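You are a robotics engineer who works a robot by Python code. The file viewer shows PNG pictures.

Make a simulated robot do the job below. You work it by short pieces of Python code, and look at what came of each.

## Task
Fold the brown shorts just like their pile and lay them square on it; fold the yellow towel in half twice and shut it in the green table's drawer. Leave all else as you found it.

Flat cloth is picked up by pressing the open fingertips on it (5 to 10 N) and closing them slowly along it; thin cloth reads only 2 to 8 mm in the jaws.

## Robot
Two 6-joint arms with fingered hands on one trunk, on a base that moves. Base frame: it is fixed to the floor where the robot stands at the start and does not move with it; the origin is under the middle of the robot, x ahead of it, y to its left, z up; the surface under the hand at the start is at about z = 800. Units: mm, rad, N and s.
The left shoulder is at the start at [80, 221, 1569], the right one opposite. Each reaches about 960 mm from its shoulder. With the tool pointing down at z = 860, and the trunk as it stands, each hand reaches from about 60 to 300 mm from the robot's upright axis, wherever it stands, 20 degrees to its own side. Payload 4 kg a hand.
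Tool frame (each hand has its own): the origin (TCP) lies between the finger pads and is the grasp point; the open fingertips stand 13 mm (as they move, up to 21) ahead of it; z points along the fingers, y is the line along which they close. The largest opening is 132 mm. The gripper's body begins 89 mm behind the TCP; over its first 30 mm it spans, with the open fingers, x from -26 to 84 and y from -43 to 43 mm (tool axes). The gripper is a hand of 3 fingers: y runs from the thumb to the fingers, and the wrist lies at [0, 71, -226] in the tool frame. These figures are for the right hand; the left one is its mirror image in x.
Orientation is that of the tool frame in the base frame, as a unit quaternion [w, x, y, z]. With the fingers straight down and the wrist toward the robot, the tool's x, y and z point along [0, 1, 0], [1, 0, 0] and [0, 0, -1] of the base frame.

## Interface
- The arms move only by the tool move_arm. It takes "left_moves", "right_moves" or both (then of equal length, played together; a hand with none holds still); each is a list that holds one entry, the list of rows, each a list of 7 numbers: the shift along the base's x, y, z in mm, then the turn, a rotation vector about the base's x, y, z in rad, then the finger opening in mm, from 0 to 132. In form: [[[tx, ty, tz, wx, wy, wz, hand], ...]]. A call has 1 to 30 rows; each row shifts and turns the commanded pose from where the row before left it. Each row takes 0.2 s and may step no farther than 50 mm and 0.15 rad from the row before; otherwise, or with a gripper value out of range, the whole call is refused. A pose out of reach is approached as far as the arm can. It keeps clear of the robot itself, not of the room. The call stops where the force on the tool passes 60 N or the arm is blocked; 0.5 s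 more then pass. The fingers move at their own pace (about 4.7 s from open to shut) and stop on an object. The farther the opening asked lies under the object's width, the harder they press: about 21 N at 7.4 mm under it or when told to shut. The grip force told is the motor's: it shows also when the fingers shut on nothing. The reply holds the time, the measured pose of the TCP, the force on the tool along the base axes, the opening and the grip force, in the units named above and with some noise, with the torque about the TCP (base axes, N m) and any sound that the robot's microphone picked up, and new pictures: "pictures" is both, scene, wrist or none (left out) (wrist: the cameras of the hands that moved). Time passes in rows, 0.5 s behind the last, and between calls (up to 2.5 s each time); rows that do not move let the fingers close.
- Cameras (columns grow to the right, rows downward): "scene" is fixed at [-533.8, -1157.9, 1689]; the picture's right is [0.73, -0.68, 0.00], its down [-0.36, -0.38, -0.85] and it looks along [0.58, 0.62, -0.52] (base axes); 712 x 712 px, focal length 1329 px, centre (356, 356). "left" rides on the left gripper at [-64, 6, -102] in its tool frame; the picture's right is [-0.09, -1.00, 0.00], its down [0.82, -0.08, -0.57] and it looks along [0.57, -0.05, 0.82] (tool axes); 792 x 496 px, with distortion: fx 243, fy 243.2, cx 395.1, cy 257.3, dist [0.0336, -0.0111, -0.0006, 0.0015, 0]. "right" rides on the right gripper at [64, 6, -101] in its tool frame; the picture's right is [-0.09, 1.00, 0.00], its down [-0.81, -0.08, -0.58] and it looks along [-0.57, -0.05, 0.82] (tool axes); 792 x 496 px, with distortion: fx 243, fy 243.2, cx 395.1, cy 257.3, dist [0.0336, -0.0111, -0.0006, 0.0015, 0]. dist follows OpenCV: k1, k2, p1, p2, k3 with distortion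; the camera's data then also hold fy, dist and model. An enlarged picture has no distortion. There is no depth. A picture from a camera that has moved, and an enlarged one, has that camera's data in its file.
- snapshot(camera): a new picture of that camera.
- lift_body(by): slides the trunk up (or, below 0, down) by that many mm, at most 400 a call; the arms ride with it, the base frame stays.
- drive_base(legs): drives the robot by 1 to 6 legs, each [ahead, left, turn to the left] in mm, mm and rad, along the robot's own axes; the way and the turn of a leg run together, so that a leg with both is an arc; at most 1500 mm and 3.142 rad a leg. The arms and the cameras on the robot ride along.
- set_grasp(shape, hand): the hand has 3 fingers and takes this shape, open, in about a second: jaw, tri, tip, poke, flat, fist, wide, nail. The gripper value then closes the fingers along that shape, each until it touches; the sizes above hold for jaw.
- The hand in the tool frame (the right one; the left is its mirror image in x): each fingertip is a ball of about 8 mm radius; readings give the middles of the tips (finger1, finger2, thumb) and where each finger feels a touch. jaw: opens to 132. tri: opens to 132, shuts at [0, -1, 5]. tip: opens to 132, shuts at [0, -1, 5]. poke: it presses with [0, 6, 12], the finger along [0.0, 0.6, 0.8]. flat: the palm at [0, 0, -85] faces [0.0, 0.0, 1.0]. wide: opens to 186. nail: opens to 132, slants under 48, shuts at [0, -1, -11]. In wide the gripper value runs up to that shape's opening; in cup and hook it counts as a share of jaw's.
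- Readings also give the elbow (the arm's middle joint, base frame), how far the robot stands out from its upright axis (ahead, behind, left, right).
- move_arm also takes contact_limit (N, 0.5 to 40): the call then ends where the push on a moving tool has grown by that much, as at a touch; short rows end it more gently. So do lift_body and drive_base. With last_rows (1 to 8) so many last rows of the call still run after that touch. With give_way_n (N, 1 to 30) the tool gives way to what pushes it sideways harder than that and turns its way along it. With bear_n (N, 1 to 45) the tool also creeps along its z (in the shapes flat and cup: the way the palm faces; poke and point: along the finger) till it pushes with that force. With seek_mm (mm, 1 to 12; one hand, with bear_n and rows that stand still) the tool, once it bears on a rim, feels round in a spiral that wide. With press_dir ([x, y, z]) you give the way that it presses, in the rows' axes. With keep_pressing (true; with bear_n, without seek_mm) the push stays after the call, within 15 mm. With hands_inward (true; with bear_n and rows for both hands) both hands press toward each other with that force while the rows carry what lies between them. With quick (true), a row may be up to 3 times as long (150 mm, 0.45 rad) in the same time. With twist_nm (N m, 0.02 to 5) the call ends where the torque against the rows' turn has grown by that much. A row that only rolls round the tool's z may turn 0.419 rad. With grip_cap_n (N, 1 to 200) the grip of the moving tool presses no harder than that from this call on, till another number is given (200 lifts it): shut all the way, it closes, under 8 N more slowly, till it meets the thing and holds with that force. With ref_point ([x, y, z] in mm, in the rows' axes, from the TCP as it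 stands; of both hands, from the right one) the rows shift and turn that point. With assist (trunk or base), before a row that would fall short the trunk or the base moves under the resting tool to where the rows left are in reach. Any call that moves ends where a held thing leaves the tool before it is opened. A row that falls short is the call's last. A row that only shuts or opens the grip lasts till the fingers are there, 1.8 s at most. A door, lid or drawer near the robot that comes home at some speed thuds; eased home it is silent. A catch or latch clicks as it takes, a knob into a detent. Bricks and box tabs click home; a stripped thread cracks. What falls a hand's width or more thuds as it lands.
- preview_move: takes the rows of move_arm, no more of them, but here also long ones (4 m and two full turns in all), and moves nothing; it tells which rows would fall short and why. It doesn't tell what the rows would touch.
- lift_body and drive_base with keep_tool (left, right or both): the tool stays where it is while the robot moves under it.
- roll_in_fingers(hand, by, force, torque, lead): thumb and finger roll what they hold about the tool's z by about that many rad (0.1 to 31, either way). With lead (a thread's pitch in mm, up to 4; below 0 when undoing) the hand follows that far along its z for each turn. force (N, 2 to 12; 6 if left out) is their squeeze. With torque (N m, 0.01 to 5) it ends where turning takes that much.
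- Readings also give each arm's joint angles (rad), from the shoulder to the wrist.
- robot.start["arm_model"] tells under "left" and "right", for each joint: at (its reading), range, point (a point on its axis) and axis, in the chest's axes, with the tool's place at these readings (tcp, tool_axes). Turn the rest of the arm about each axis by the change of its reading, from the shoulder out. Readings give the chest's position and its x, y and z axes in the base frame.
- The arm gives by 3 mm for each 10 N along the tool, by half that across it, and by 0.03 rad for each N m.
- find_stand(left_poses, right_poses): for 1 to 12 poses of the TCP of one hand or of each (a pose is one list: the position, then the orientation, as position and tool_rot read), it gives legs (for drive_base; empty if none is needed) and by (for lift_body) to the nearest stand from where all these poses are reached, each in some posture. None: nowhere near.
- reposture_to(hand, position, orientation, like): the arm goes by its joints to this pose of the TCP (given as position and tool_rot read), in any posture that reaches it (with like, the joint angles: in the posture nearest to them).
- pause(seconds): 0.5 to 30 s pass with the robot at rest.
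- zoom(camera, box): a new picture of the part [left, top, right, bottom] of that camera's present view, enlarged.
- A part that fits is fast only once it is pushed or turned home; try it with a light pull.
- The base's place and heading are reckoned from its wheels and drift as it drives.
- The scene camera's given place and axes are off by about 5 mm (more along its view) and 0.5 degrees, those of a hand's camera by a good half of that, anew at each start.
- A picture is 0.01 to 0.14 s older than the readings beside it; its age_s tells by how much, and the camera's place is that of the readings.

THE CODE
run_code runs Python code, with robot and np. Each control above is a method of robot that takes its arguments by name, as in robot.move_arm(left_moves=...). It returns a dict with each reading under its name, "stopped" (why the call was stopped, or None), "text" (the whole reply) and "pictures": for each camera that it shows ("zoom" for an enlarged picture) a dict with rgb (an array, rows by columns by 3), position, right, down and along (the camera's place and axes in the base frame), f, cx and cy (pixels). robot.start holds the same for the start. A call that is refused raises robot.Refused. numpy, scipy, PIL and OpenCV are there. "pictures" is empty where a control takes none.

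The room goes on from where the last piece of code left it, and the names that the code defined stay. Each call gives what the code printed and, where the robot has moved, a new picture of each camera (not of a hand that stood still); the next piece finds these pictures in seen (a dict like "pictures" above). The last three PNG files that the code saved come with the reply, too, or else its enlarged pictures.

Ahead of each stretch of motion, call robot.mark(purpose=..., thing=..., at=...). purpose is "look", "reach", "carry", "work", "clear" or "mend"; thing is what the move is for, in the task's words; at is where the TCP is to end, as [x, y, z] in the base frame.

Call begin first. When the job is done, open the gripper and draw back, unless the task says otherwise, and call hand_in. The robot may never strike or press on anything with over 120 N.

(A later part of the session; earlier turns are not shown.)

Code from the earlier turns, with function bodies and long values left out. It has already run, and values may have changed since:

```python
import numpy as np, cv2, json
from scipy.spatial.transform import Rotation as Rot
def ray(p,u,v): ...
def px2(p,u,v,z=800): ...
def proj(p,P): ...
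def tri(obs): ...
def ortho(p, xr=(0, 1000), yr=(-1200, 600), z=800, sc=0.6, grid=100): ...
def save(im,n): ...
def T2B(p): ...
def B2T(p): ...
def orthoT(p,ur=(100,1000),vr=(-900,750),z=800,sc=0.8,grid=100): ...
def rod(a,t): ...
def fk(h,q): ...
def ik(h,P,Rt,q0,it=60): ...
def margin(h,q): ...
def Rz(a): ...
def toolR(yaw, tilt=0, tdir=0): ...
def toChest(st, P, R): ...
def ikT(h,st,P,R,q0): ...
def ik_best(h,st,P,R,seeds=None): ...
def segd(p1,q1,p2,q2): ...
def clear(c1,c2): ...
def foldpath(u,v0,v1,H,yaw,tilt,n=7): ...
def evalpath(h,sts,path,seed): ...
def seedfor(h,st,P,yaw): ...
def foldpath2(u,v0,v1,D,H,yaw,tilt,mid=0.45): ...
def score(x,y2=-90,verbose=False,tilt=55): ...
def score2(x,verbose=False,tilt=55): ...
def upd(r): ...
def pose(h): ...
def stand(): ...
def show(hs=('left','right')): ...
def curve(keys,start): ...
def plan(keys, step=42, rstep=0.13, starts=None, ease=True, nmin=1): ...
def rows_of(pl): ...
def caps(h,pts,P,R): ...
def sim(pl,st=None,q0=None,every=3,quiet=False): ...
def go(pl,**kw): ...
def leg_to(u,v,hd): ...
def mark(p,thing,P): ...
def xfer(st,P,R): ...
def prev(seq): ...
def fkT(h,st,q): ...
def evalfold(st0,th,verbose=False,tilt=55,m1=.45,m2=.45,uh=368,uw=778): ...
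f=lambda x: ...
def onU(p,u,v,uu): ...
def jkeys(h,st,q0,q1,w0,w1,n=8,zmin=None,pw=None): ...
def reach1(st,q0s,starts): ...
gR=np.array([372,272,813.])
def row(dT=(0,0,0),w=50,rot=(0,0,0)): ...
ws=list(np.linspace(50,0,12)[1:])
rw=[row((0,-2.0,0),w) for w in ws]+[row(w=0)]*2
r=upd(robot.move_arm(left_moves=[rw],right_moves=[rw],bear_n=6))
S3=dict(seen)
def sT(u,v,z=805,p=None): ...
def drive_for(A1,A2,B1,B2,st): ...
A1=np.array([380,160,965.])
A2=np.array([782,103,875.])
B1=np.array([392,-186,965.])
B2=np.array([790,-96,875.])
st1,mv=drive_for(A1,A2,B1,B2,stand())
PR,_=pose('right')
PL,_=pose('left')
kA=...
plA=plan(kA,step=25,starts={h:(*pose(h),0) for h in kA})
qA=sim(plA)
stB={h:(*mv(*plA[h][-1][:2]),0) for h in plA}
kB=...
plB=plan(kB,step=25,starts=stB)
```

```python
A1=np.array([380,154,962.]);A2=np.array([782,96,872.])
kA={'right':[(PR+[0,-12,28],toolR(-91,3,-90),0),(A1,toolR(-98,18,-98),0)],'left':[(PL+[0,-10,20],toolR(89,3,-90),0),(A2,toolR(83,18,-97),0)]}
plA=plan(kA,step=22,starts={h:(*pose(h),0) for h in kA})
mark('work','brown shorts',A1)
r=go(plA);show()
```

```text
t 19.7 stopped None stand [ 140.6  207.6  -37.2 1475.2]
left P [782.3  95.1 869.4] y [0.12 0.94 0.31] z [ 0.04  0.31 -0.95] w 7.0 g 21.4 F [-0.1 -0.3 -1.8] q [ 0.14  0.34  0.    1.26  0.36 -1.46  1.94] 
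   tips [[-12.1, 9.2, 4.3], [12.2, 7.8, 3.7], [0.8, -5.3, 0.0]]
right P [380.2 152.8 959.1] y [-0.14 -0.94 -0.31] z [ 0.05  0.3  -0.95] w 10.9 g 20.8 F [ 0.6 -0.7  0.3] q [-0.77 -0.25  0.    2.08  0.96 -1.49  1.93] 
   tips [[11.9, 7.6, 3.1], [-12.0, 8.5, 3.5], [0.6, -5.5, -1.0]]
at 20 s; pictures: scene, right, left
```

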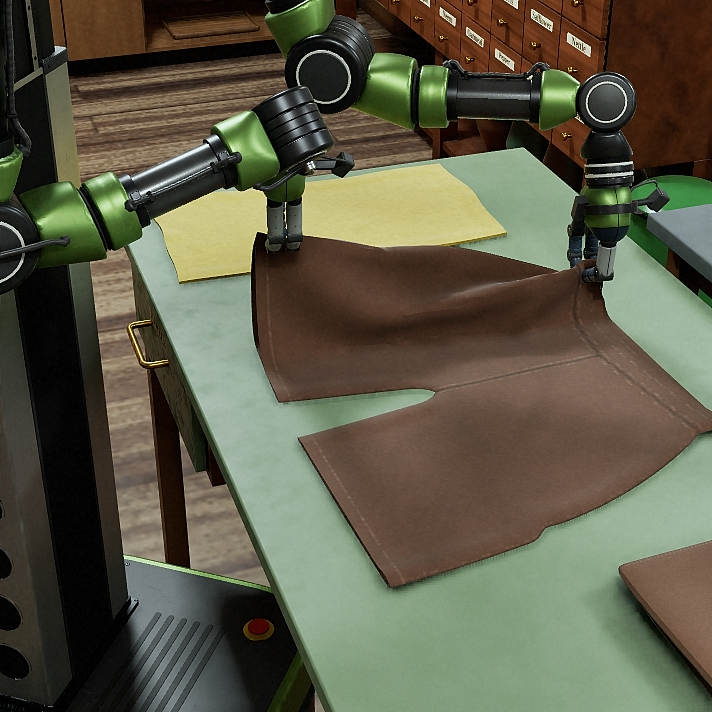

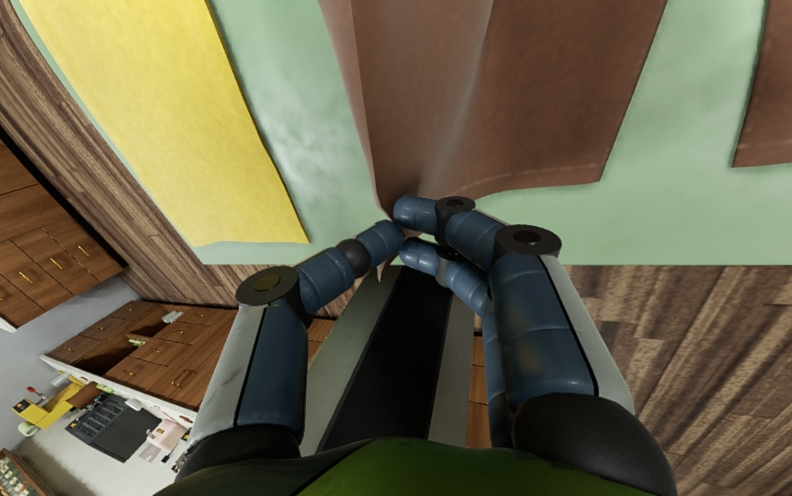

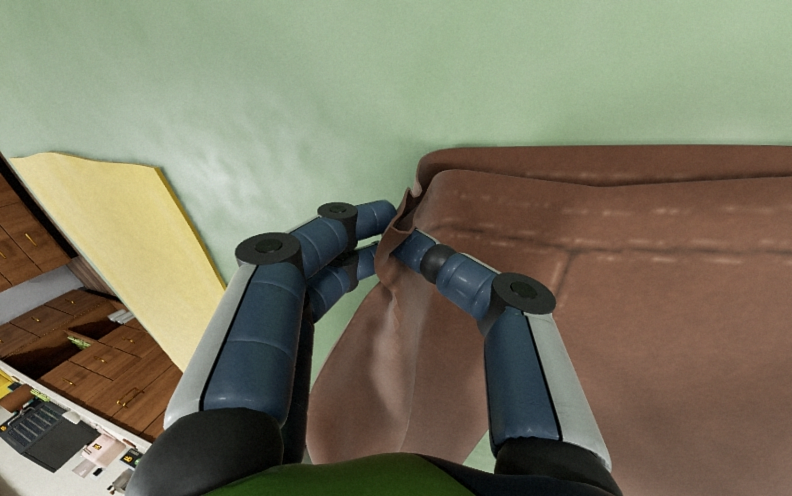

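```python
A1=pose('right')[0];A2=pose('left')[0]
B1=np.array([392,-182,A1[2]]);B2=np.array([790,-88,A2[2]])
st1,mv=drive_for(A1,A2,B1,B2,stand());print(st1)
mark('work','brown shorts',B1)
r=upd(robot.drive_base(legs=[leg_to(*st1[:3])]));show()
```

```text
(np.float64(150.35864080417332), np.float64(-218.3100538113764), np.float64(-15.785558143471064), 1475.2)
t 23.0 stopped None stand [ 146.  -209.9  -15.5 1475.2]
left P [780.3 -83.  869.7] y [-0.23  0.92  0.31] z [-0.08  0.3  -0.95] w 6.9 g 20.9 F [-0.2 -0.5 -1. ] q [ 0.14  0.34  0.    1.27  0.36 -1.46  1.94] 
   tips [[-12.6, 8.9, 4.3], [12.2, 7.8, 3.7], [0.8, -5.3, 0.0]]
right P [ 384.7 -176.   958.7] y [ 0.22 -0.93 -0.3 ] z [-0.06  0.3  -0.95] w 10.7 g 21.1 F [ 0.8 -0.2 -0.2] q [-0.77 -0.25  0.    2.08  0.96 -1.49  1.93] 
   tips [[11.9, 7.6, 3.1], [-12.0, 8.5, 3.5], [0.6, -5.5, -1.0]]
at 23 s; pictures: scene, right, left
```

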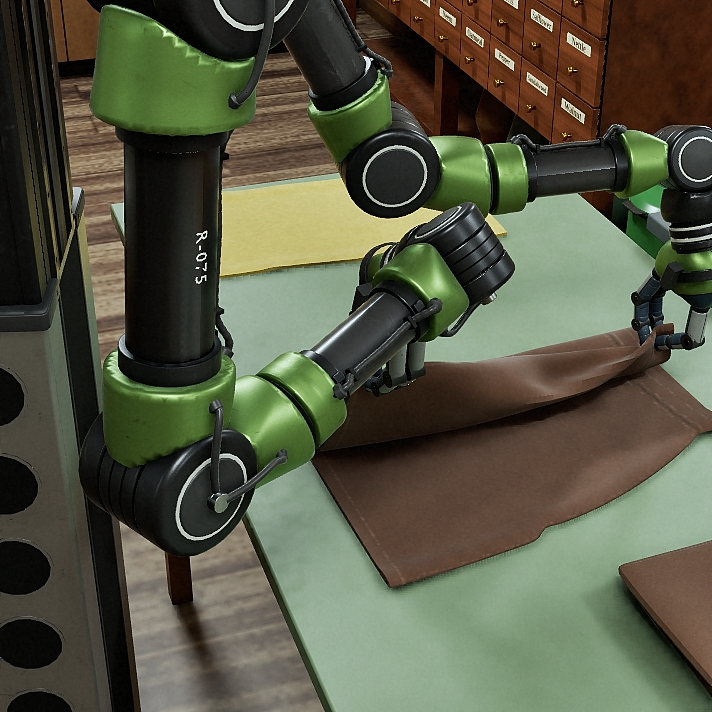

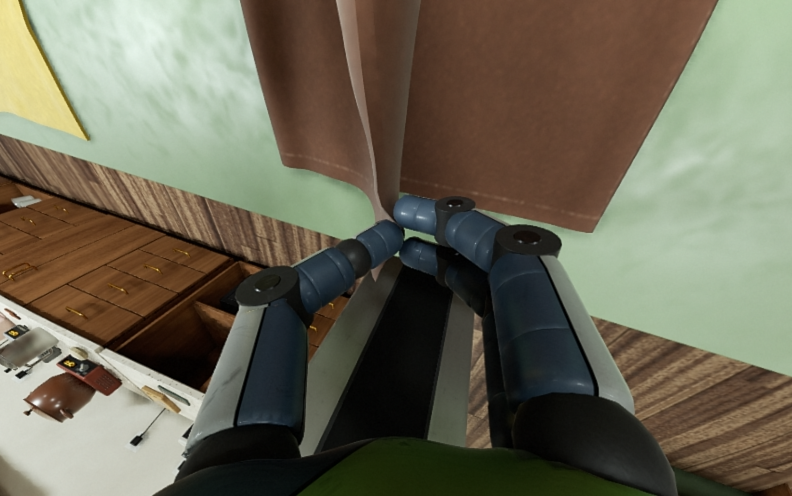

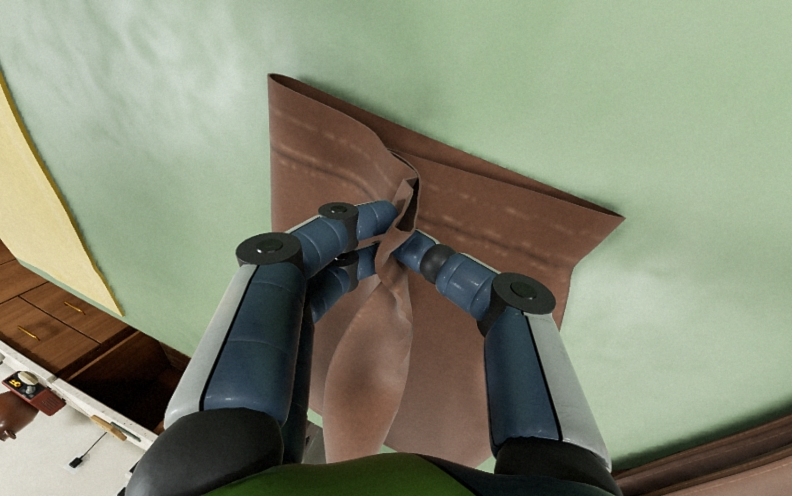

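```python
S4=dict(seen)
def hT(p,u,v,z=805): return B2T(px2(p,u,v,z))[:2]
print('waist R corner',hT(S4['left'],625,217,807),'notch',hT(S4['left'],574,266,807),'fold at waist',hT(S4['left'],270,74,812))
print('hem R corner',hT(S4['right'],593,232,806),hT(S4['right'],715,2,806),'upper leg inner corner',hT(S4['right'],284,166,808))
print('table edge',hT(S4['right'],0,113,800),hT(S4['right'],300,217,800),hT(S4['right'],790,378,800))
za=robot.zoom(camera='scene',box=[290,250,712,620])['pictures']['zoom']
zb=robot.zoom(camera='left',box=[200,50,660,480])['pictures']['zoom']
```

```text
waist R corner [ 823.45 -191.39] notch [ 785.77 -192.59] fold at waist [815.07  31.6 ]
hem R corner [ 353.13 -328.72] [ 504.04 -306.96] upper leg inner corner [341.5    5.94]
table edge [301.59 593.85] [269.95  -0.15] [ 247.55 -585.74]
at 23 s; pictures: 040_zoom.png, 041_zoom.png
```

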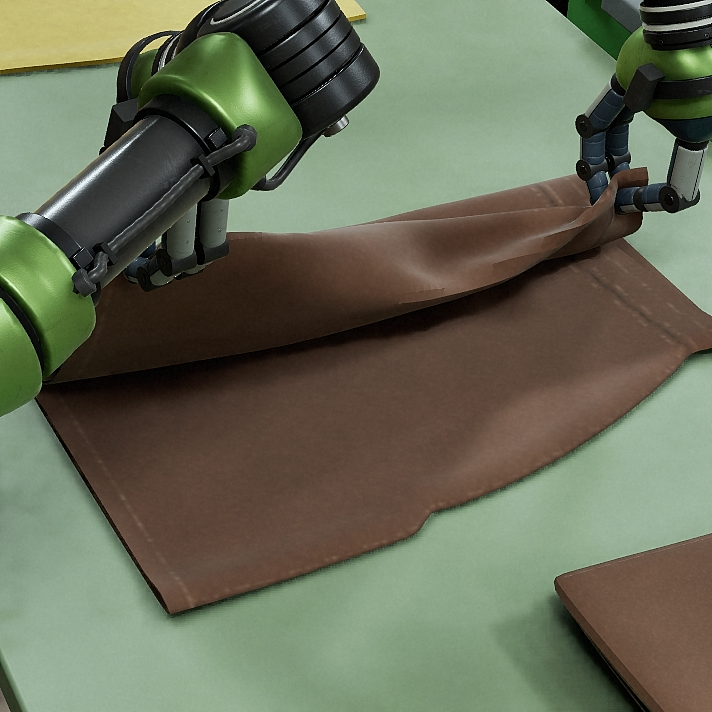

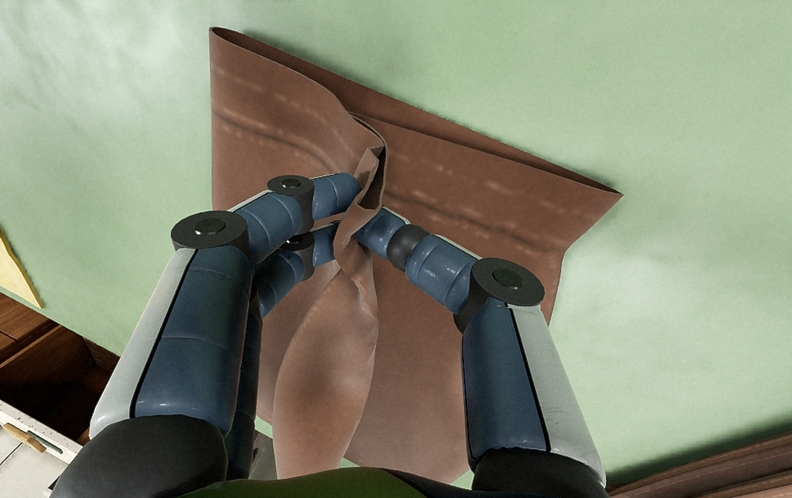

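```python
def toolpt(h,p,u,v,x,P=None,R=None):
    if P is None:P,R=pose(h)
    o=R.T@(B2T(p['position'])-P);d=R.T@B2T(ray(p,u,v));return o+d*(x-o[0])/d[0]
for nm,(u,v),x in [('thumb knuckle',(524,291),-11),('thumb dip',(437,262),-5),('thumb base',(570,440),-10),('f knuckle',(267,247),-23),('f dip',(335,211),-21),('f knuckle outer',(237,258),-23),('thumb kn outer',(556,300),-11)]:
    print(nm,toolpt('left',S4['left'],u,v,x).round(1))
save(orthoT(S4['right'],ur=(150,600),vr=(-700,600),z=800,sc=1,grid=50),'o_right.png')
save(orthoT(S4['left'],ur=(450,1000),vr=(-700,600),z=800,sc=1,grid=50),'o_left.png')
```

```text
thumb knuckle [-11.  -46.4 -39.6]
thumb dip [ -5.  -20.6 -17.9]
thumb base [-10.  -37.  -82.3]
f knuckle [-23.   36.2 -42.4]
f dip [-21.   23.3 -10.3]
f knuckle outer [-23.   41.3 -48.6]
thumb kn outer [-11.  -55.7 -42.9]
at 23 s; pictures: o_right.png, o_left.png
```

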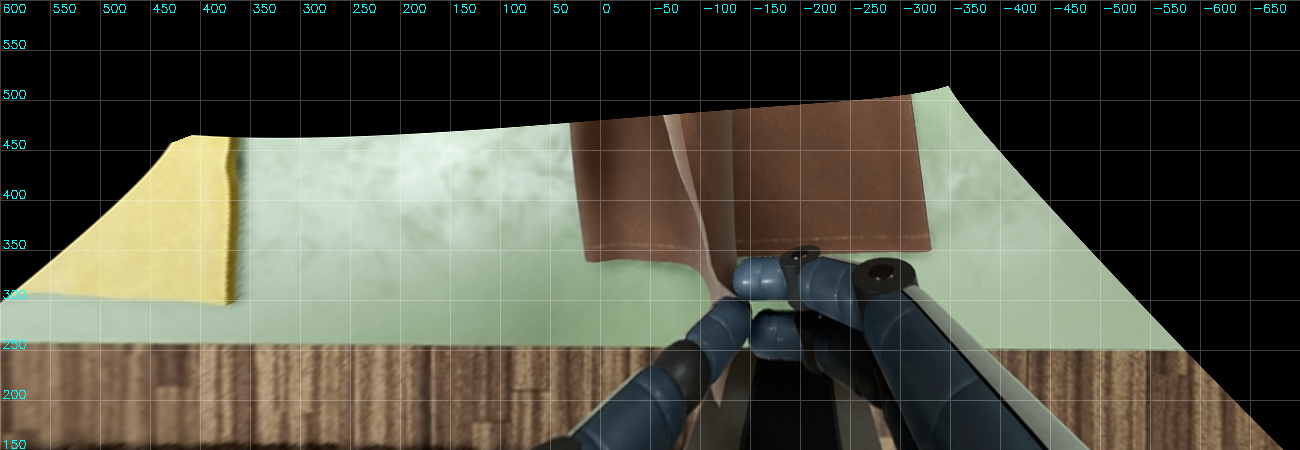

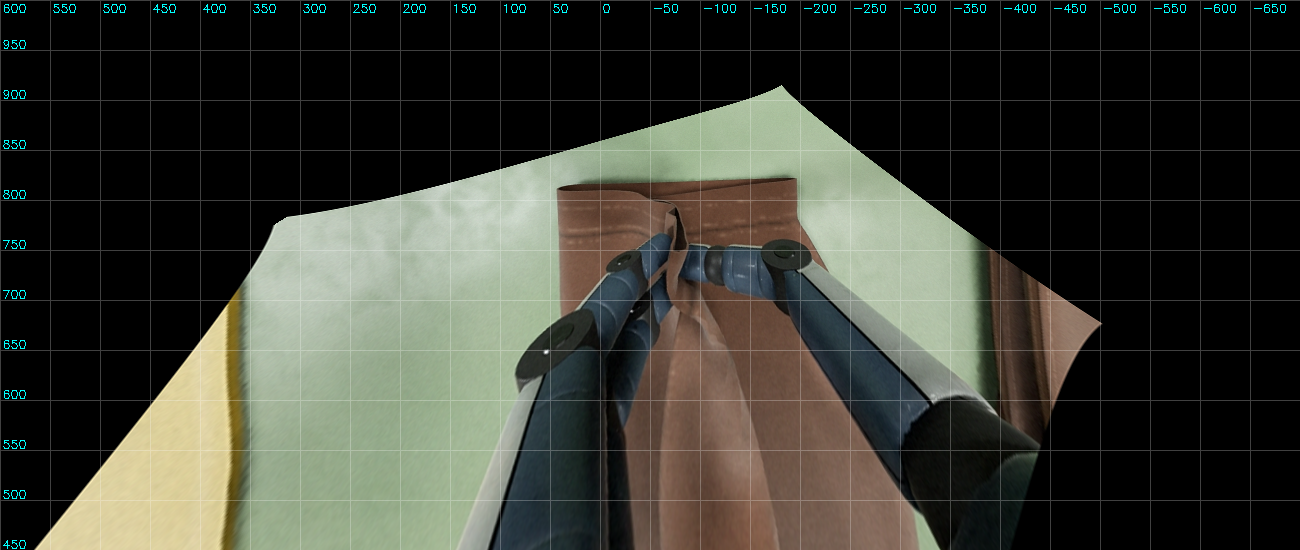

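```python
PR,_=pose('right');PL,_=pose('left')
eR=np.array([388,-286,838.]);eL=np.array([792,-150,838.])
kB={'right':[(np.array([387,-248,903.]),toolR(-85,42,-88),0),(eR,toolR(-87,56,-87),0)],
    'left':[(np.array([787,-122,858.]),toolR(98,38,-97),0),(eL,toolR(96,54,-102),0)]}
ext={'right':kB['right']+[(eR+[0,-45,22],toolR(-87,52,-87),40)],'left':kB['left']+[(eL+[-3,-45,25],toolR(96,52,-102),40)]}
sim(plan(ext,step=25,starts={h:(*pose(h),0) for h in kB}))
print(robot.preview_move(**rows_of(plan(ext,step=25,starts={h:(*pose(h),0) for h in kB})))['text'])
```

```text
0  l [780. -83. 870.] q[ 0.13  0.34  1.26  0.36 -1.46  1.94] e0.000 el1134 wr1106 r [ 385. -176.  959.] q[-0.76 -0.25  2.08  0.96 -1.49  1.92] e0.000 el1103 wr1152 cl 78
3  l [ 784. -107.  864.] q[-0.01  0.35  1.21  0.14 -1.39  1.99] e0.000 el1136 wr1094 r [ 386. -223.  927.] q[-0.44 -0.36  1.96  1.25 -1.54  1.57] e0.000 el1112 wr1082 cl 140
6  l [ 789. -132.  850.] q[-0.16  0.41  1.01 -0.14 -1.28  2.09] e0.000 el1147 wr1060 r [ 387. -263.  876.] q[-0.13 -0.32  1.61  1.46 -1.75  1.26] e0.000 el1108 wr978 cl 205
9  l [ 791. -168.  844.] q[-0.29  0.54  0.72 -0.33 -1.17  2.25] e0.000 el1173 wr1033 r [ 388. -306.  840.] q[ 0.09 -0.21  1.32  1.45 -1.97  1.1 ] e0.000 el1101 wr915 cl 231
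11  l [ 789. -195.  863.] q[-0.32  0.55  0.77 -0.31 -1.24  2.26] e0.000 el1175 wr1055 r [ 388. -331.  860.] q[ 0.17 -0.23  1.43  1.42 -2.01  1.17] e0.041 el1102 wr943 cl 228
rows 11 err 0.041 margin 0.00 clear 78 maxdq 0.18
right hand would fall short: row 11 (row 11: joint 5 at its end (1 is at the shoulder); short by 8.0 mm and 0.0 rad; the last pose is in reach with the trunk moved by 50.0 mm; with assist the robot looks for a place from which the rows are in reach)
left fingertips at the last pose, as now bent (base frame): [[652.0, -501.0, 869.0], [631.0, -491.0, 863.0], [639.0, -507.0, 859.0]]
right fingertips at the last pose, as now bent (base frame): [[227.0, -470.0, 852.0], [205.0, -462.0, 851.0], [218.0, -461.0, 865.0]]
at 23 s; pictures: scene
```

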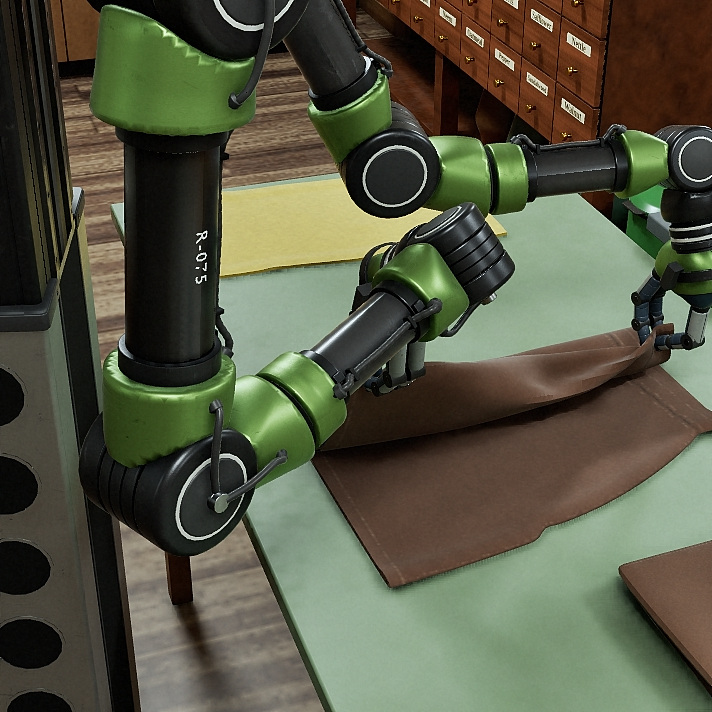

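```python
kB['right'][1]=(eR,toolR(-89,55,-90),0)
plB=plan(kB,step=20,rstep=0.1,starts={h:(*pose(h),0) for h in kB})
mark('work','brown shorts',eR)
r=go(plB);show()
```

```text
t 26.5 stopped None stand [ 146.  -210.2  -15.5 1475.2]
left P [ 792.4 -151.   837.4] y [-0.18  0.61  0.77] z [ 0.17  0.79 -0.59] w 6.7 g 21.1 F [-0.5  1.2 -2. ] q [-0.25  0.5   0.    0.76 -0.34 -1.17  2.22] 
   tips [[-12.6, 8.9, 4.3], [12.2, 7.8, 3.7], [0.8, -5.3, 0.0]]
right P [ 388.  -287.8  838. ] y [ 0.01 -0.57 -0.82] z [-0.    0.82 -0.57] w 10.2 g 21.3 F [ 1.2 -0.1  0.6] q [ 0.01 -0.24  0.    1.32  1.51 -1.87  1.08] 
   tips [[11.9, 7.6, 3.1], [-12.5, 8.5, 2.3], [0.0, -4.9, -0.1]]
at 27 s; pictures: scene, right, left
```

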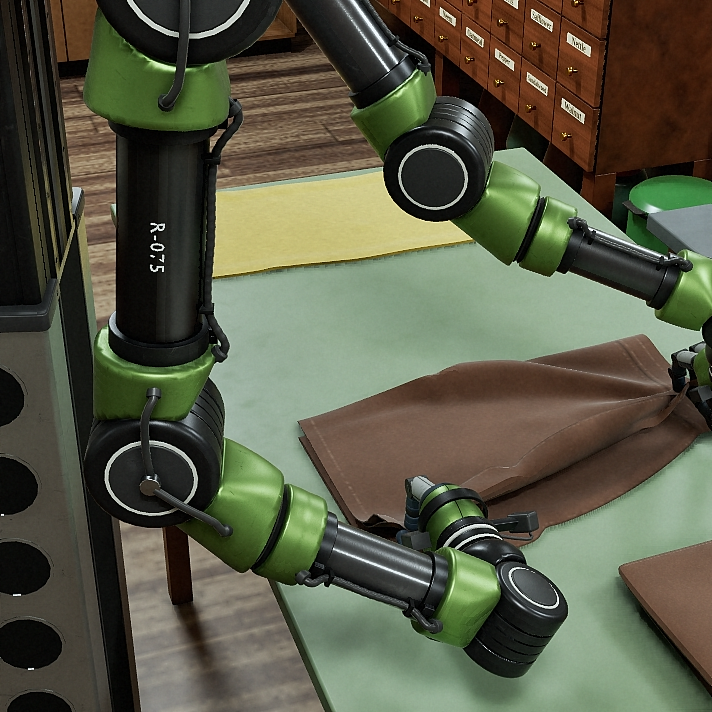

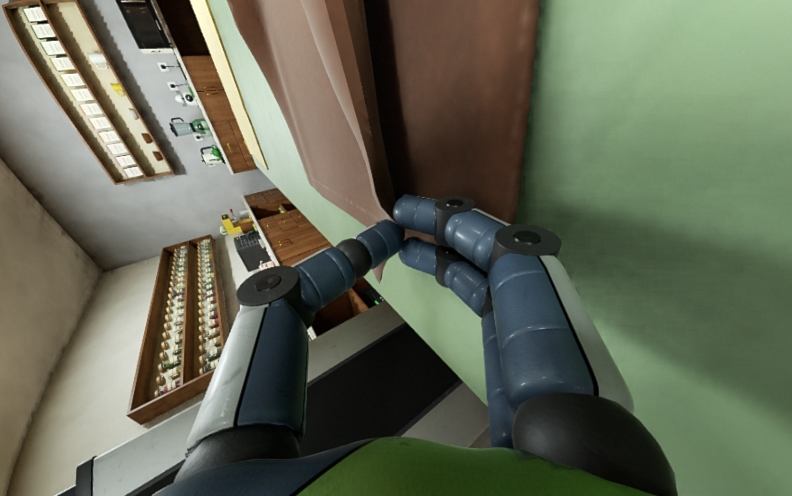

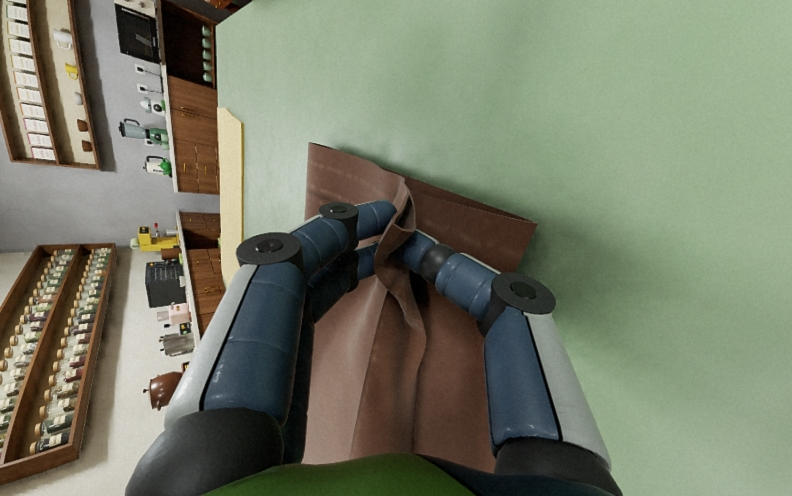

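```python
S5=dict(seen)
za=robot.zoom(camera='scene',box=[290,250,712,620])['pictures']['zoom']
zb=robot.zoom(camera='left',box=[240,110,600,480])['pictures']['zoom']
save(orthoT(za,ur=(280,900),vr=(-450,150),z=810,sc=1.5,grid=50),'o_scene.png');save(za['rgb'],'a.png');save(zb['rgb'],'b.png')
print('waist R corner',hT(S5['left'],537,224,807),'fold at waist',hT(S5['left'],309,143,815))
```

```text
waist R corner [ 822.94 -195.11] fold at waist [814.12  19.89]
at 27 s; pictures: o_scene.png, a.png, b.png
```

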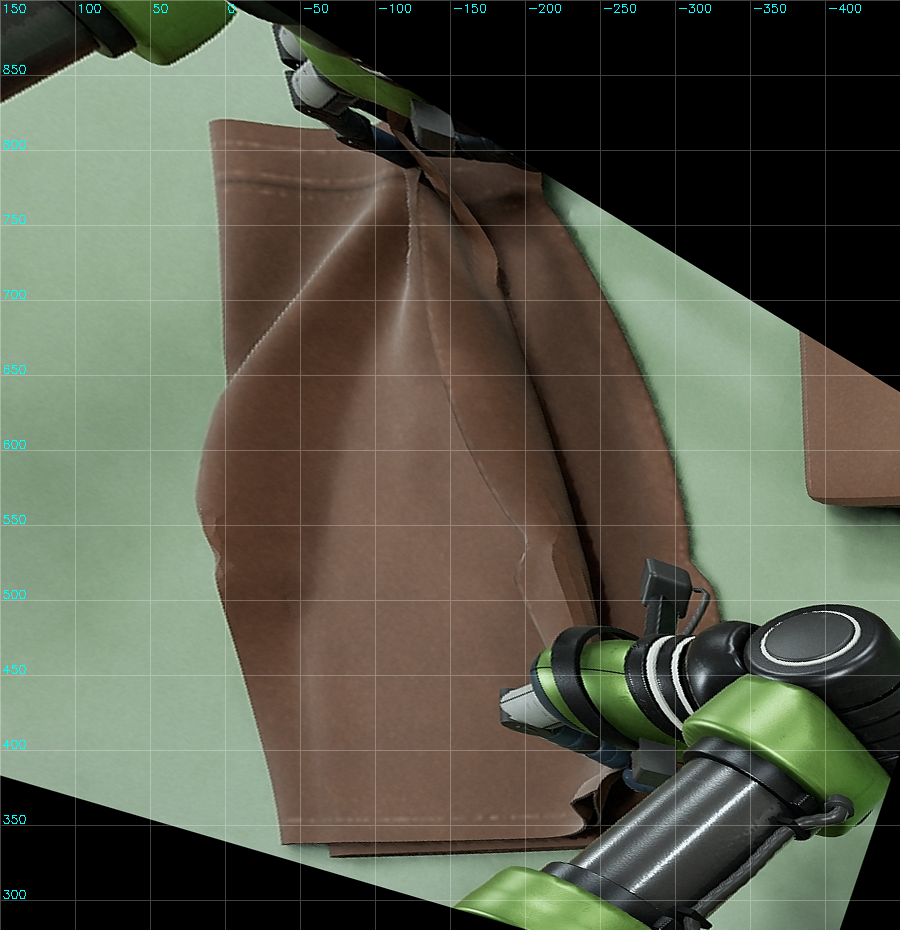

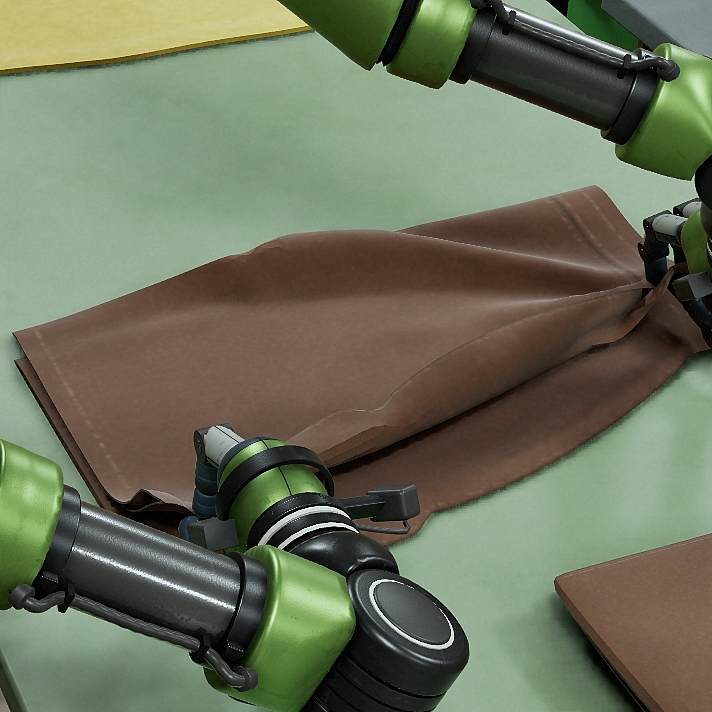

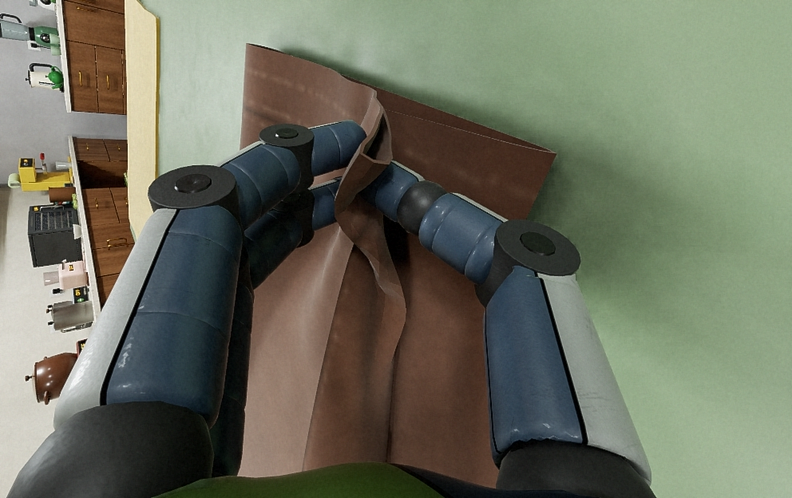

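```python
k1={'right':[(np.array([386,-302,835.]),toolR(-92,56,-92),0)],'left':[(np.array([793,-167,835.]),toolR(96,55,-103),0)]}
pl1=plan(k1,step=7,starts={h:(*pose(h),0) for h in k1});q_=sim(pl1)
k2={'right':[(np.array([386,-306,843.]),toolR(-93,56,-93),24),(np.array([384,-345,852.]),toolR(-99,55,-99),40)],'left':[(np.array([793,-171,843.]),toolR(96,55,-103),24),(np.array([791,-208,856.]),toolR(96,53,-106),40)]}
pl2=plan(k2,step=8,starts={h:pl1[h][-1] for h in k1});sim(pl2,q0=q_)
# opening phase slowed so that the fingers keep pace
def lin(h0,h1,n):
    w=Rot.from_matrix(h1[1]@h0[1].T).as_rotvec()
    return [(h0[0]+(h1[0]-h0[0])*s,Rot.from_rotvec(w*s).as_matrix()@h0[1],h0[2]+(h1[2]-h0[2])*s) for s in np.linspace(0,1,n+1)[1:]]
pl2={h:[pl1[h][-1]]+lin(pl1[h][-1],k2[h][0],5)+lin(k2[h][0],k2[h][1],4) for h in k1}
full={h:pl1[h]+pl2[h][1:] for h in k1}
pv=robot.preview_move(**rows_of(full));print(pv['text'])
if 'every row is in reach' in pv['text']:
    mark('work','brown shorts',k1['right'][0][0]);go(pl1)
    mark('clear','brown shorts',k2['right'][1][0]);go(pl2);show()
```

```text
0  l [ 792. -151.  837.] q[-0.26  0.52  0.73 -0.35 -1.16  2.23] e0.000 el1169 wr1024 r [ 388. -288.  838.] q[ 0.03 -0.23  1.32  1.5  -1.89  1.08] e0.000 el1102 wr909 cl 230
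3  l [ 793. -164.  835.] q[-0.29  0.56  0.65 -0.37 -1.12  2.28] e0.000 el1178 wr1020 r [ 386. -300.  836.] q[ 0.1  -0.24  1.3   1.49 -1.92  1.07] e0.000 el1102 wr904 cl 236
4  l [ 793. -167.  835.] q[-0.29  0.57  0.63 -0.38 -1.11  2.29] e0.000 el1180 wr1019 r [ 386. -302.  835.] q[ 0.11 -0.24  1.3   1.49 -1.93  1.07] e0.000 el1102 wr903 cl 238
rows 4 err 0.000 margin 0.08 clear 230 maxdq 0.04
0  l [ 793. -167.  835.] q[-0.29  0.57  0.63 -0.38 -1.11  2.29] e0.000 el1180 wr1019 r [ 386. -302.  835.] q[ 0.11 -0.24  1.3   1.49 -1.93  1.07] e0.000 el1102 wr903 cl 238
3  l [ 793. -178.  847.] q[-0.31  0.54  0.72 -0.37 -1.16  2.28] e0.000 el1174 wr1032 r [ 386. -314.  846.] q[ 0.18 -0.28  1.37  1.5  -1.93  1.1 ] e0.000 el1104 wr915 cl 239
6  l [ 792. -198.  853.] q[-0.34  0.54  0.74 -0.36 -1.16  2.29] e0.000 el1174 wr1041 r [ 385. -334.  850.] q[ 0.28 -0.29  1.4   1.47 -1.98  1.11] e0.000 el1105 wr921 cl 246
8  l [ 791. -208.  856.] q[-0.35  0.55  0.74 -0.36 -1.16  2.3 ] e0.000 el1176 wr1044 r [ 384. -345.  852.] q[ 0.33 -0.29  1.41  1.46 -2.01  1.12] e0.000 el1105 wr924 cl 249
rows 8 err 0.000 margin 0.00 clear 237 maxdq 0.04
every row is in reach
left fingertips at the last pose, as now bent (base frame): [[648.0, -512.0, 863.0], [628.0, -502.0, 856.0], [635.0, -518.0, 852.0]]
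right fingertips at the last pose, as now bent (base frame): [[217.0, -481.0, 844.0], [197.0, -467.0, 844.0], [210.0, -470.0, 856.0]]
t 30.9 stopped None stand [ 146.  -210.2  -15.5 1475.2]
left P [ 791.4 -207.8  855.8] y [-0.21  0.64  0.74] z [ 0.22  0.77 -0.6 ] w 39.0 g 0.1 F [ 0.2  1.2 -2. ] q [-0.34  0.54  0.    0.77 -0.35 -1.17  2.29] 
   tips [[-11.3, 28.2, 5.1], [12.3, 27.9, 5.2], [0.1, -29.2, 4.0]]
right P [ 384.4 -345.3  851.7] y [-0.09 -0.56 -0.82] z [ 0.13  0.81 -0.57] w 39.0 g 0.1 F [ 0.8 -0.6  0.3] q [ 0.3  -0.29  0.    1.42  1.47 -1.99  1.12] 
   tips [[12.0, 28.0, 5.1], [-12.0, 28.5, 5.9], [0.4, -28.8, 4.2]]
at 31 s; pictures: scene, right, left
```

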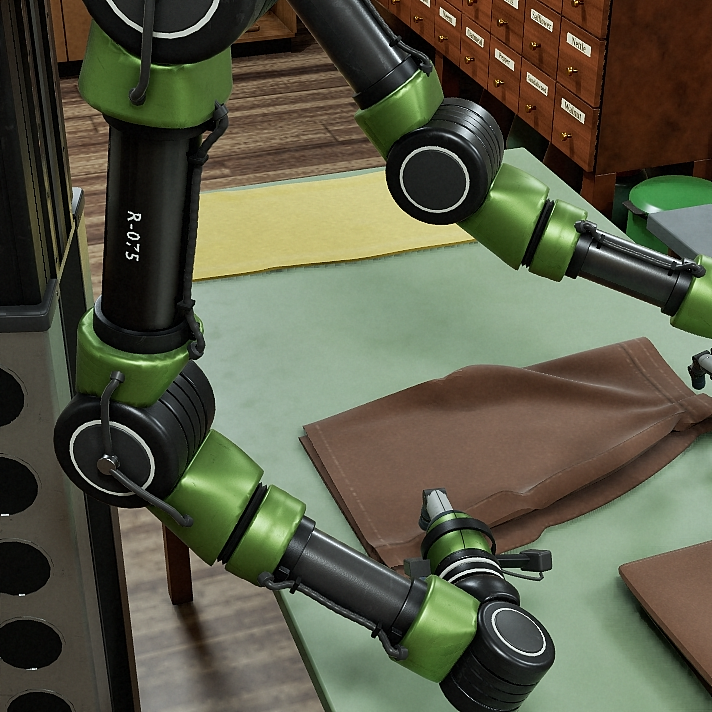

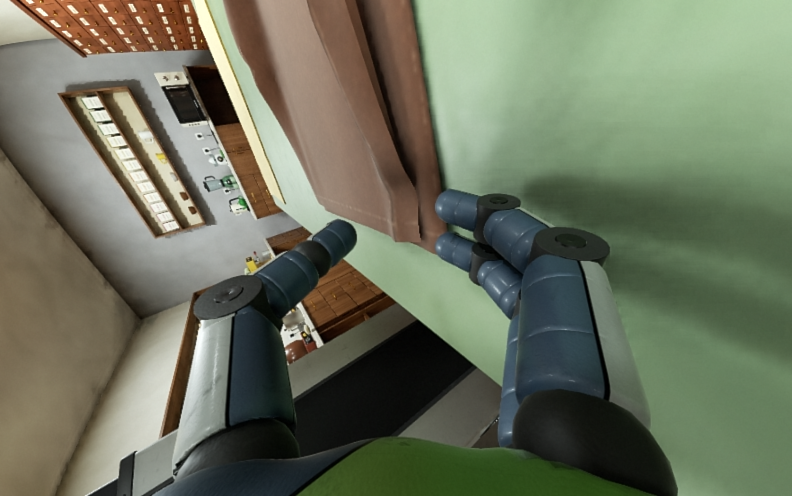

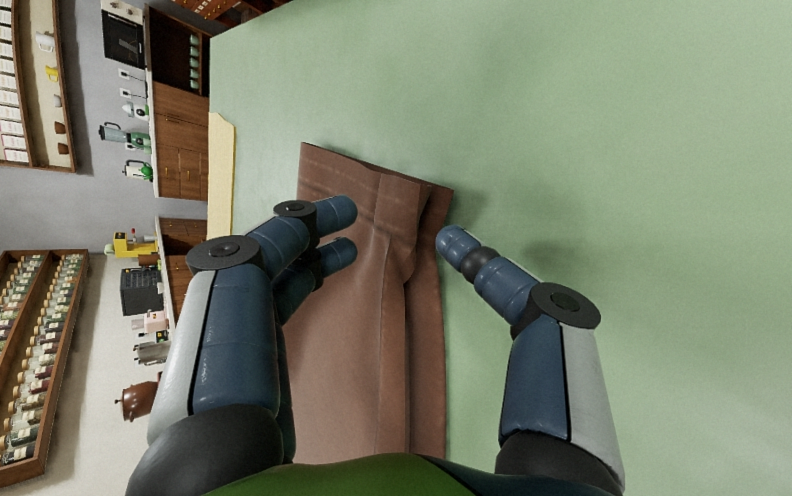

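```python
S6=dict(seen)
za=robot.zoom(camera='scene',box=[290,250,712,620])['pictures']['zoom']
zb=robot.zoom(camera='left',box=[280,120,520,480])['pictures']['zoom']
zc=robot.zoom(camera='right',box=[220,0,520,280])['pictures']['zoom']
save(orthoT(za,ur=(280,900),vr=(-450,150),z=810,sc=1.5,grid=50),'o_scene.png');save(za['rgb'],'a.png');save(np.vstack([zb['rgb'],zc['rgb']]),'b.png')
```

```text
at 31 s; pictures: o_scene.png, a.png, b.png
```

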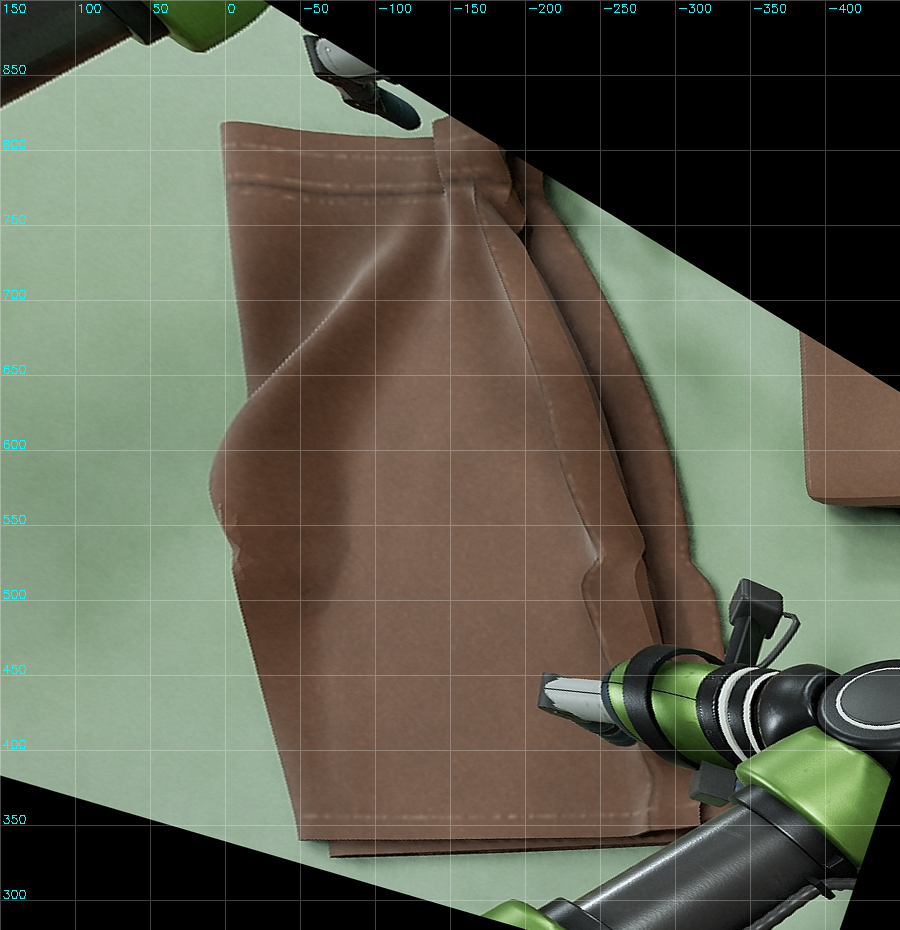

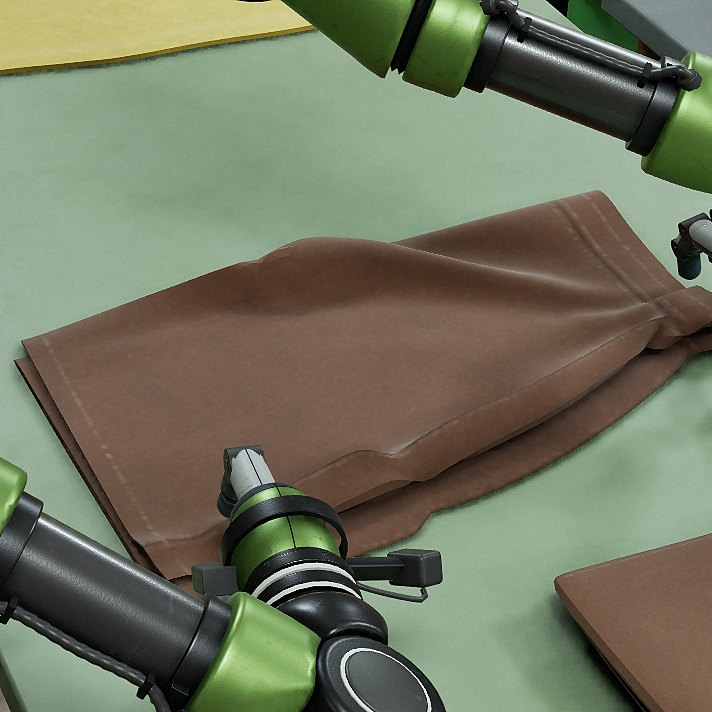

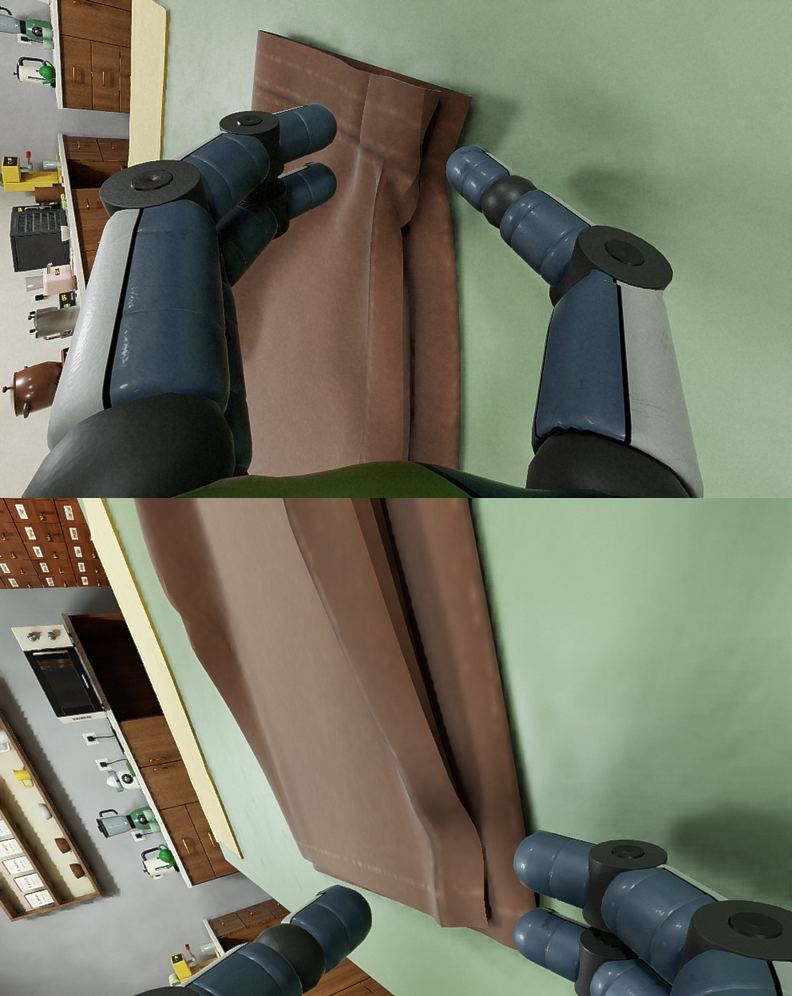

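```python
scn=dict(za);scn['position']=np.array(za['position'])+T2B([10,10,0])
def triT(*obs):
    P,e=tri(obs);return B2T(P).round(1),np.round(e,1)
print('upper inner hem corner',triT((scn,22,341),(zc,303,358)))
print('lower inner hem corner',triT((scn,14,360),(zc,313,369)))
print('lip corner',triT((scn,143,548),(zc,440,428)),'crease',triT((scn,170,579),(zc,487,425)))
print('waist fold corner',triT((scn,598,190),(zb,260,31)),'waist lip',triT((scn,697,285),(zb,370,73)),'pinch pt',triT((scn,664,318),(zb,381,161)))
print('lower notch waist',triT((scn,689,354),(zb,452,168)))
for nm,(u,v) in dict(seam1=(371,300),seam2=(366,420),crease1=(404,300),crease2=(409,420),low1=(461,300),low2=(459,420)).items():
    print(nm,[hT(zb,u,v,z).round() for z in (806,815,825,835)])
for nm,(u,v) in dict(s1=(600,347),s2=(500,397),s3=(392,453),c1=(600,375),c2=(500,440),c3=(415,482),l1=(600,425),l2=(500,487),l3=(432,511)).items():
    print(nm,[hT(scn,u,v,z).round() for z in (806,815,825,835)])
```

```text
upper inner hem corner (array([352.8, -31.7, 803. ]), array([0.8, 0.8]))
lower inner hem corner (array([343.2, -46.6, 800.4]), array([0.4, 0.4]))
lip corner (array([ 354.6, -280.1,  815.3]), array([0.4, 0.4])) crease (array([ 361.7, -308.1,  810.6]), array([0.5, 0.5]))
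waist fold corner (array([815.8,  -5.7, 821.9]), array([0.6, 0.6])) waist lip (array([ 817.4, -143.7,  822. ]), array([0., 0.])) pinch pt (array([ 778.4, -165.7,  817.1]), array([0.6, 0.6]))
lower notch waist (array([ 786.7, -192.6,  799.4]), array([2.6, 2.6]))
seam1 [array([ 694., -180.]), array([ 703., -187.]), array([ 713., -195.]), array([ 723., -203.])]
seam2 [array([ 620., -209.]), array([ 634., -214.]), array([ 650., -219.]), array([ 665., -225.])]
crease1 [array([ 712., -202.]), array([ 720., -207.]), array([ 729., -214.]), array([ 737., -220.])]
crease2 [array([ 653., -233.]), array([ 665., -237.]), array([ 678., -240.]), array([ 691., -244.])]
low1 [array([ 736., -231.]), array([ 743., -234.]), array([ 749., -238.]), array([ 756., -242.])]
low2 [array([ 683., -255.]), array([ 692., -257.]), array([ 703., -259.]), array([ 714., -261.])]
s1 [array([ 728., -170.]), array([ 720., -181.]), array([ 712., -193.]), array([ 704., -206.])]
s2 [array([ 635., -200.]), array([ 629., -211.]), array([ 622., -223.]), array([ 615., -235.])]
s3 [array([ 541., -233.]), array([ 536., -243.]), array([ 530., -255.]), array([ 524., -267.])]
c1 [array([ 711., -199.]), array([ 704., -210.]), array([ 696., -222.]), array([ 688., -234.])]
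c2 [array([ 614., -243.]), array([ 607., -253.]), array([ 600., -265.]), array([ 593., -276.])]
c3 [array([ 542., -265.]), array([ 537., -275.]), array([ 531., -286.]), array([ 525., -298.])]
l1 [array([ 683., -249.]), array([ 676., -260.]), array([ 668., -271.]), array([ 661., -283.])]
l2 [array([ 591., -287.]), array([ 585., -297.]), array([ 578., -308.]), array([ 572., -319.])]
l3 [array([ 540., -295.]), array([ 535., -304.]), array([ 528., -315.]), array([ 522., -326.])]
at 31 s; pictures: none, as the robot has not moved
```

```python
def bytip(tip,R,tt): return np.asarray(tip,float)-R@np.array(tt,float)
RR=toolR(-88,10,92);RL=toolR(97,10,97)
ttR=[0,-34,5];ttL=[0,33,5]
sR=bytip([425,-238,817],RR,ttR);sL=bytip([772,-126,821],RL,ttL);print(sR,sL)
k={'right':[(np.array([402,-312,868.]),toolR(-93,28,-93),48),(sR+[-2,-5,22],RR,50),(sR,RR,50)],
   'left':[(np.array([783,-188,872.]),toolR(96,26,-103),48),(sL+[2,-5,22],RL,50),(sL,RL,50)]}
pl=plan(k,step=18,rstep=0.14);sim(pl)
pv=robot.preview_move(**rows_of(pl));print(pv['text'])
if 'every row is in reach' in pv['text']:
    mark('mend','brown shorts',sR);go(pl);show()
```

```text
[ 426.14 -270.6   827.83] [ 775.85 -157.39  831.65]
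0  l [ 791. -208.  856.] q[-0.35  0.55  0.73 -0.35 -1.16  2.3 ] e0.000 el1176 wr1044 r [ 384. -345.  852.] q[ 0.33 -0.29  1.41  1.46 -2.01  1.12] e0.002 el1105 wr922 cl 251
3  l [ 785. -195.  870.] q[-0.22  0.4   1.14  0.01 -1.3   2.09] e0.000 el1144 wr1094 r [ 396. -323.  866.] q[ 0.05 -0.38  1.74  1.29 -1.74  1.31] e0.000 el1113 wr1006 cl 231
6  l [ 781. -178.  868.] q[-0.02  0.31  1.29  0.43 -1.34  1.89] e0.000 el1130 wr1102 r [ 411. -296.  864.] q[-0.37 -0.36  1.91  0.94 -1.46  1.62] e0.000 el1112 wr1066 cl 195
9  l [ 778. -163.  854.] q[ 0.18  0.29  1.21  0.85 -1.37  1.65] e0.000 el1127 wr1066 r [ 424. -276.  851.] q[-0.74 -0.24  1.87  0.5  -1.4   1.98] e0.000 el1103 wr1084 cl 163
11  l [ 776. -157.  832.] q[ 0.2   0.3   1.12  0.88 -1.33  1.58] e0.000 el1129 wr1042 r [ 426. -271.  828.] q[-0.77 -0.22  1.79  0.48 -1.34  1.98] e0.000 el1101 wr1062 cl 167
rows 11 err 0.002 margin 0.00 clear 163 maxdq 0.17
every row is in reach
left fingertips at the last pose, as now bent (base frame): [[661.0, -440.0, 822.0], [638.0, -433.0, 822.0], [633.0, -490.0, 833.0]]
right fingertips at the last pose, as now bent (base frame): [[277.0, -452.0, 828.0], [255.0, -443.0, 827.0], [287.0, -395.0, 819.0]]
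t 34.1 stopped None stand [ 146.  -210.2  -15.5 1475.2]
left P [ 775.8 -156.4  831.7] y [-0.12  0.98 -0.17] z [ 0.02 -0.17 -0.99] w 48.6 g 0.1 F [-0.5 -0.4  1. ] q [ 0.21  0.3   0.    1.14  0.88 -1.34  1.58] 
   tips [[-11.5, 32.4, 5.2], [12.3, 33.6, 5.1], [-0.4, -34.0, 4.0]]
right P [ 426.1 -269.6  828. ] y [ 0.04 -0.98  0.18] z [ 0.   -0.18 -0.98] w 48.6 g 0.0 F [-0.1 -0.4  0.6] q [-0.78 -0.21  0.    1.78  0.47 -1.34  1.99] 
   tips [[11.2, 32.7, 4.7], [-12.3, 31.5, 5.6], [1.3, -33.6, 3.2]]
at 34 s; pictures: scene, right, left
```

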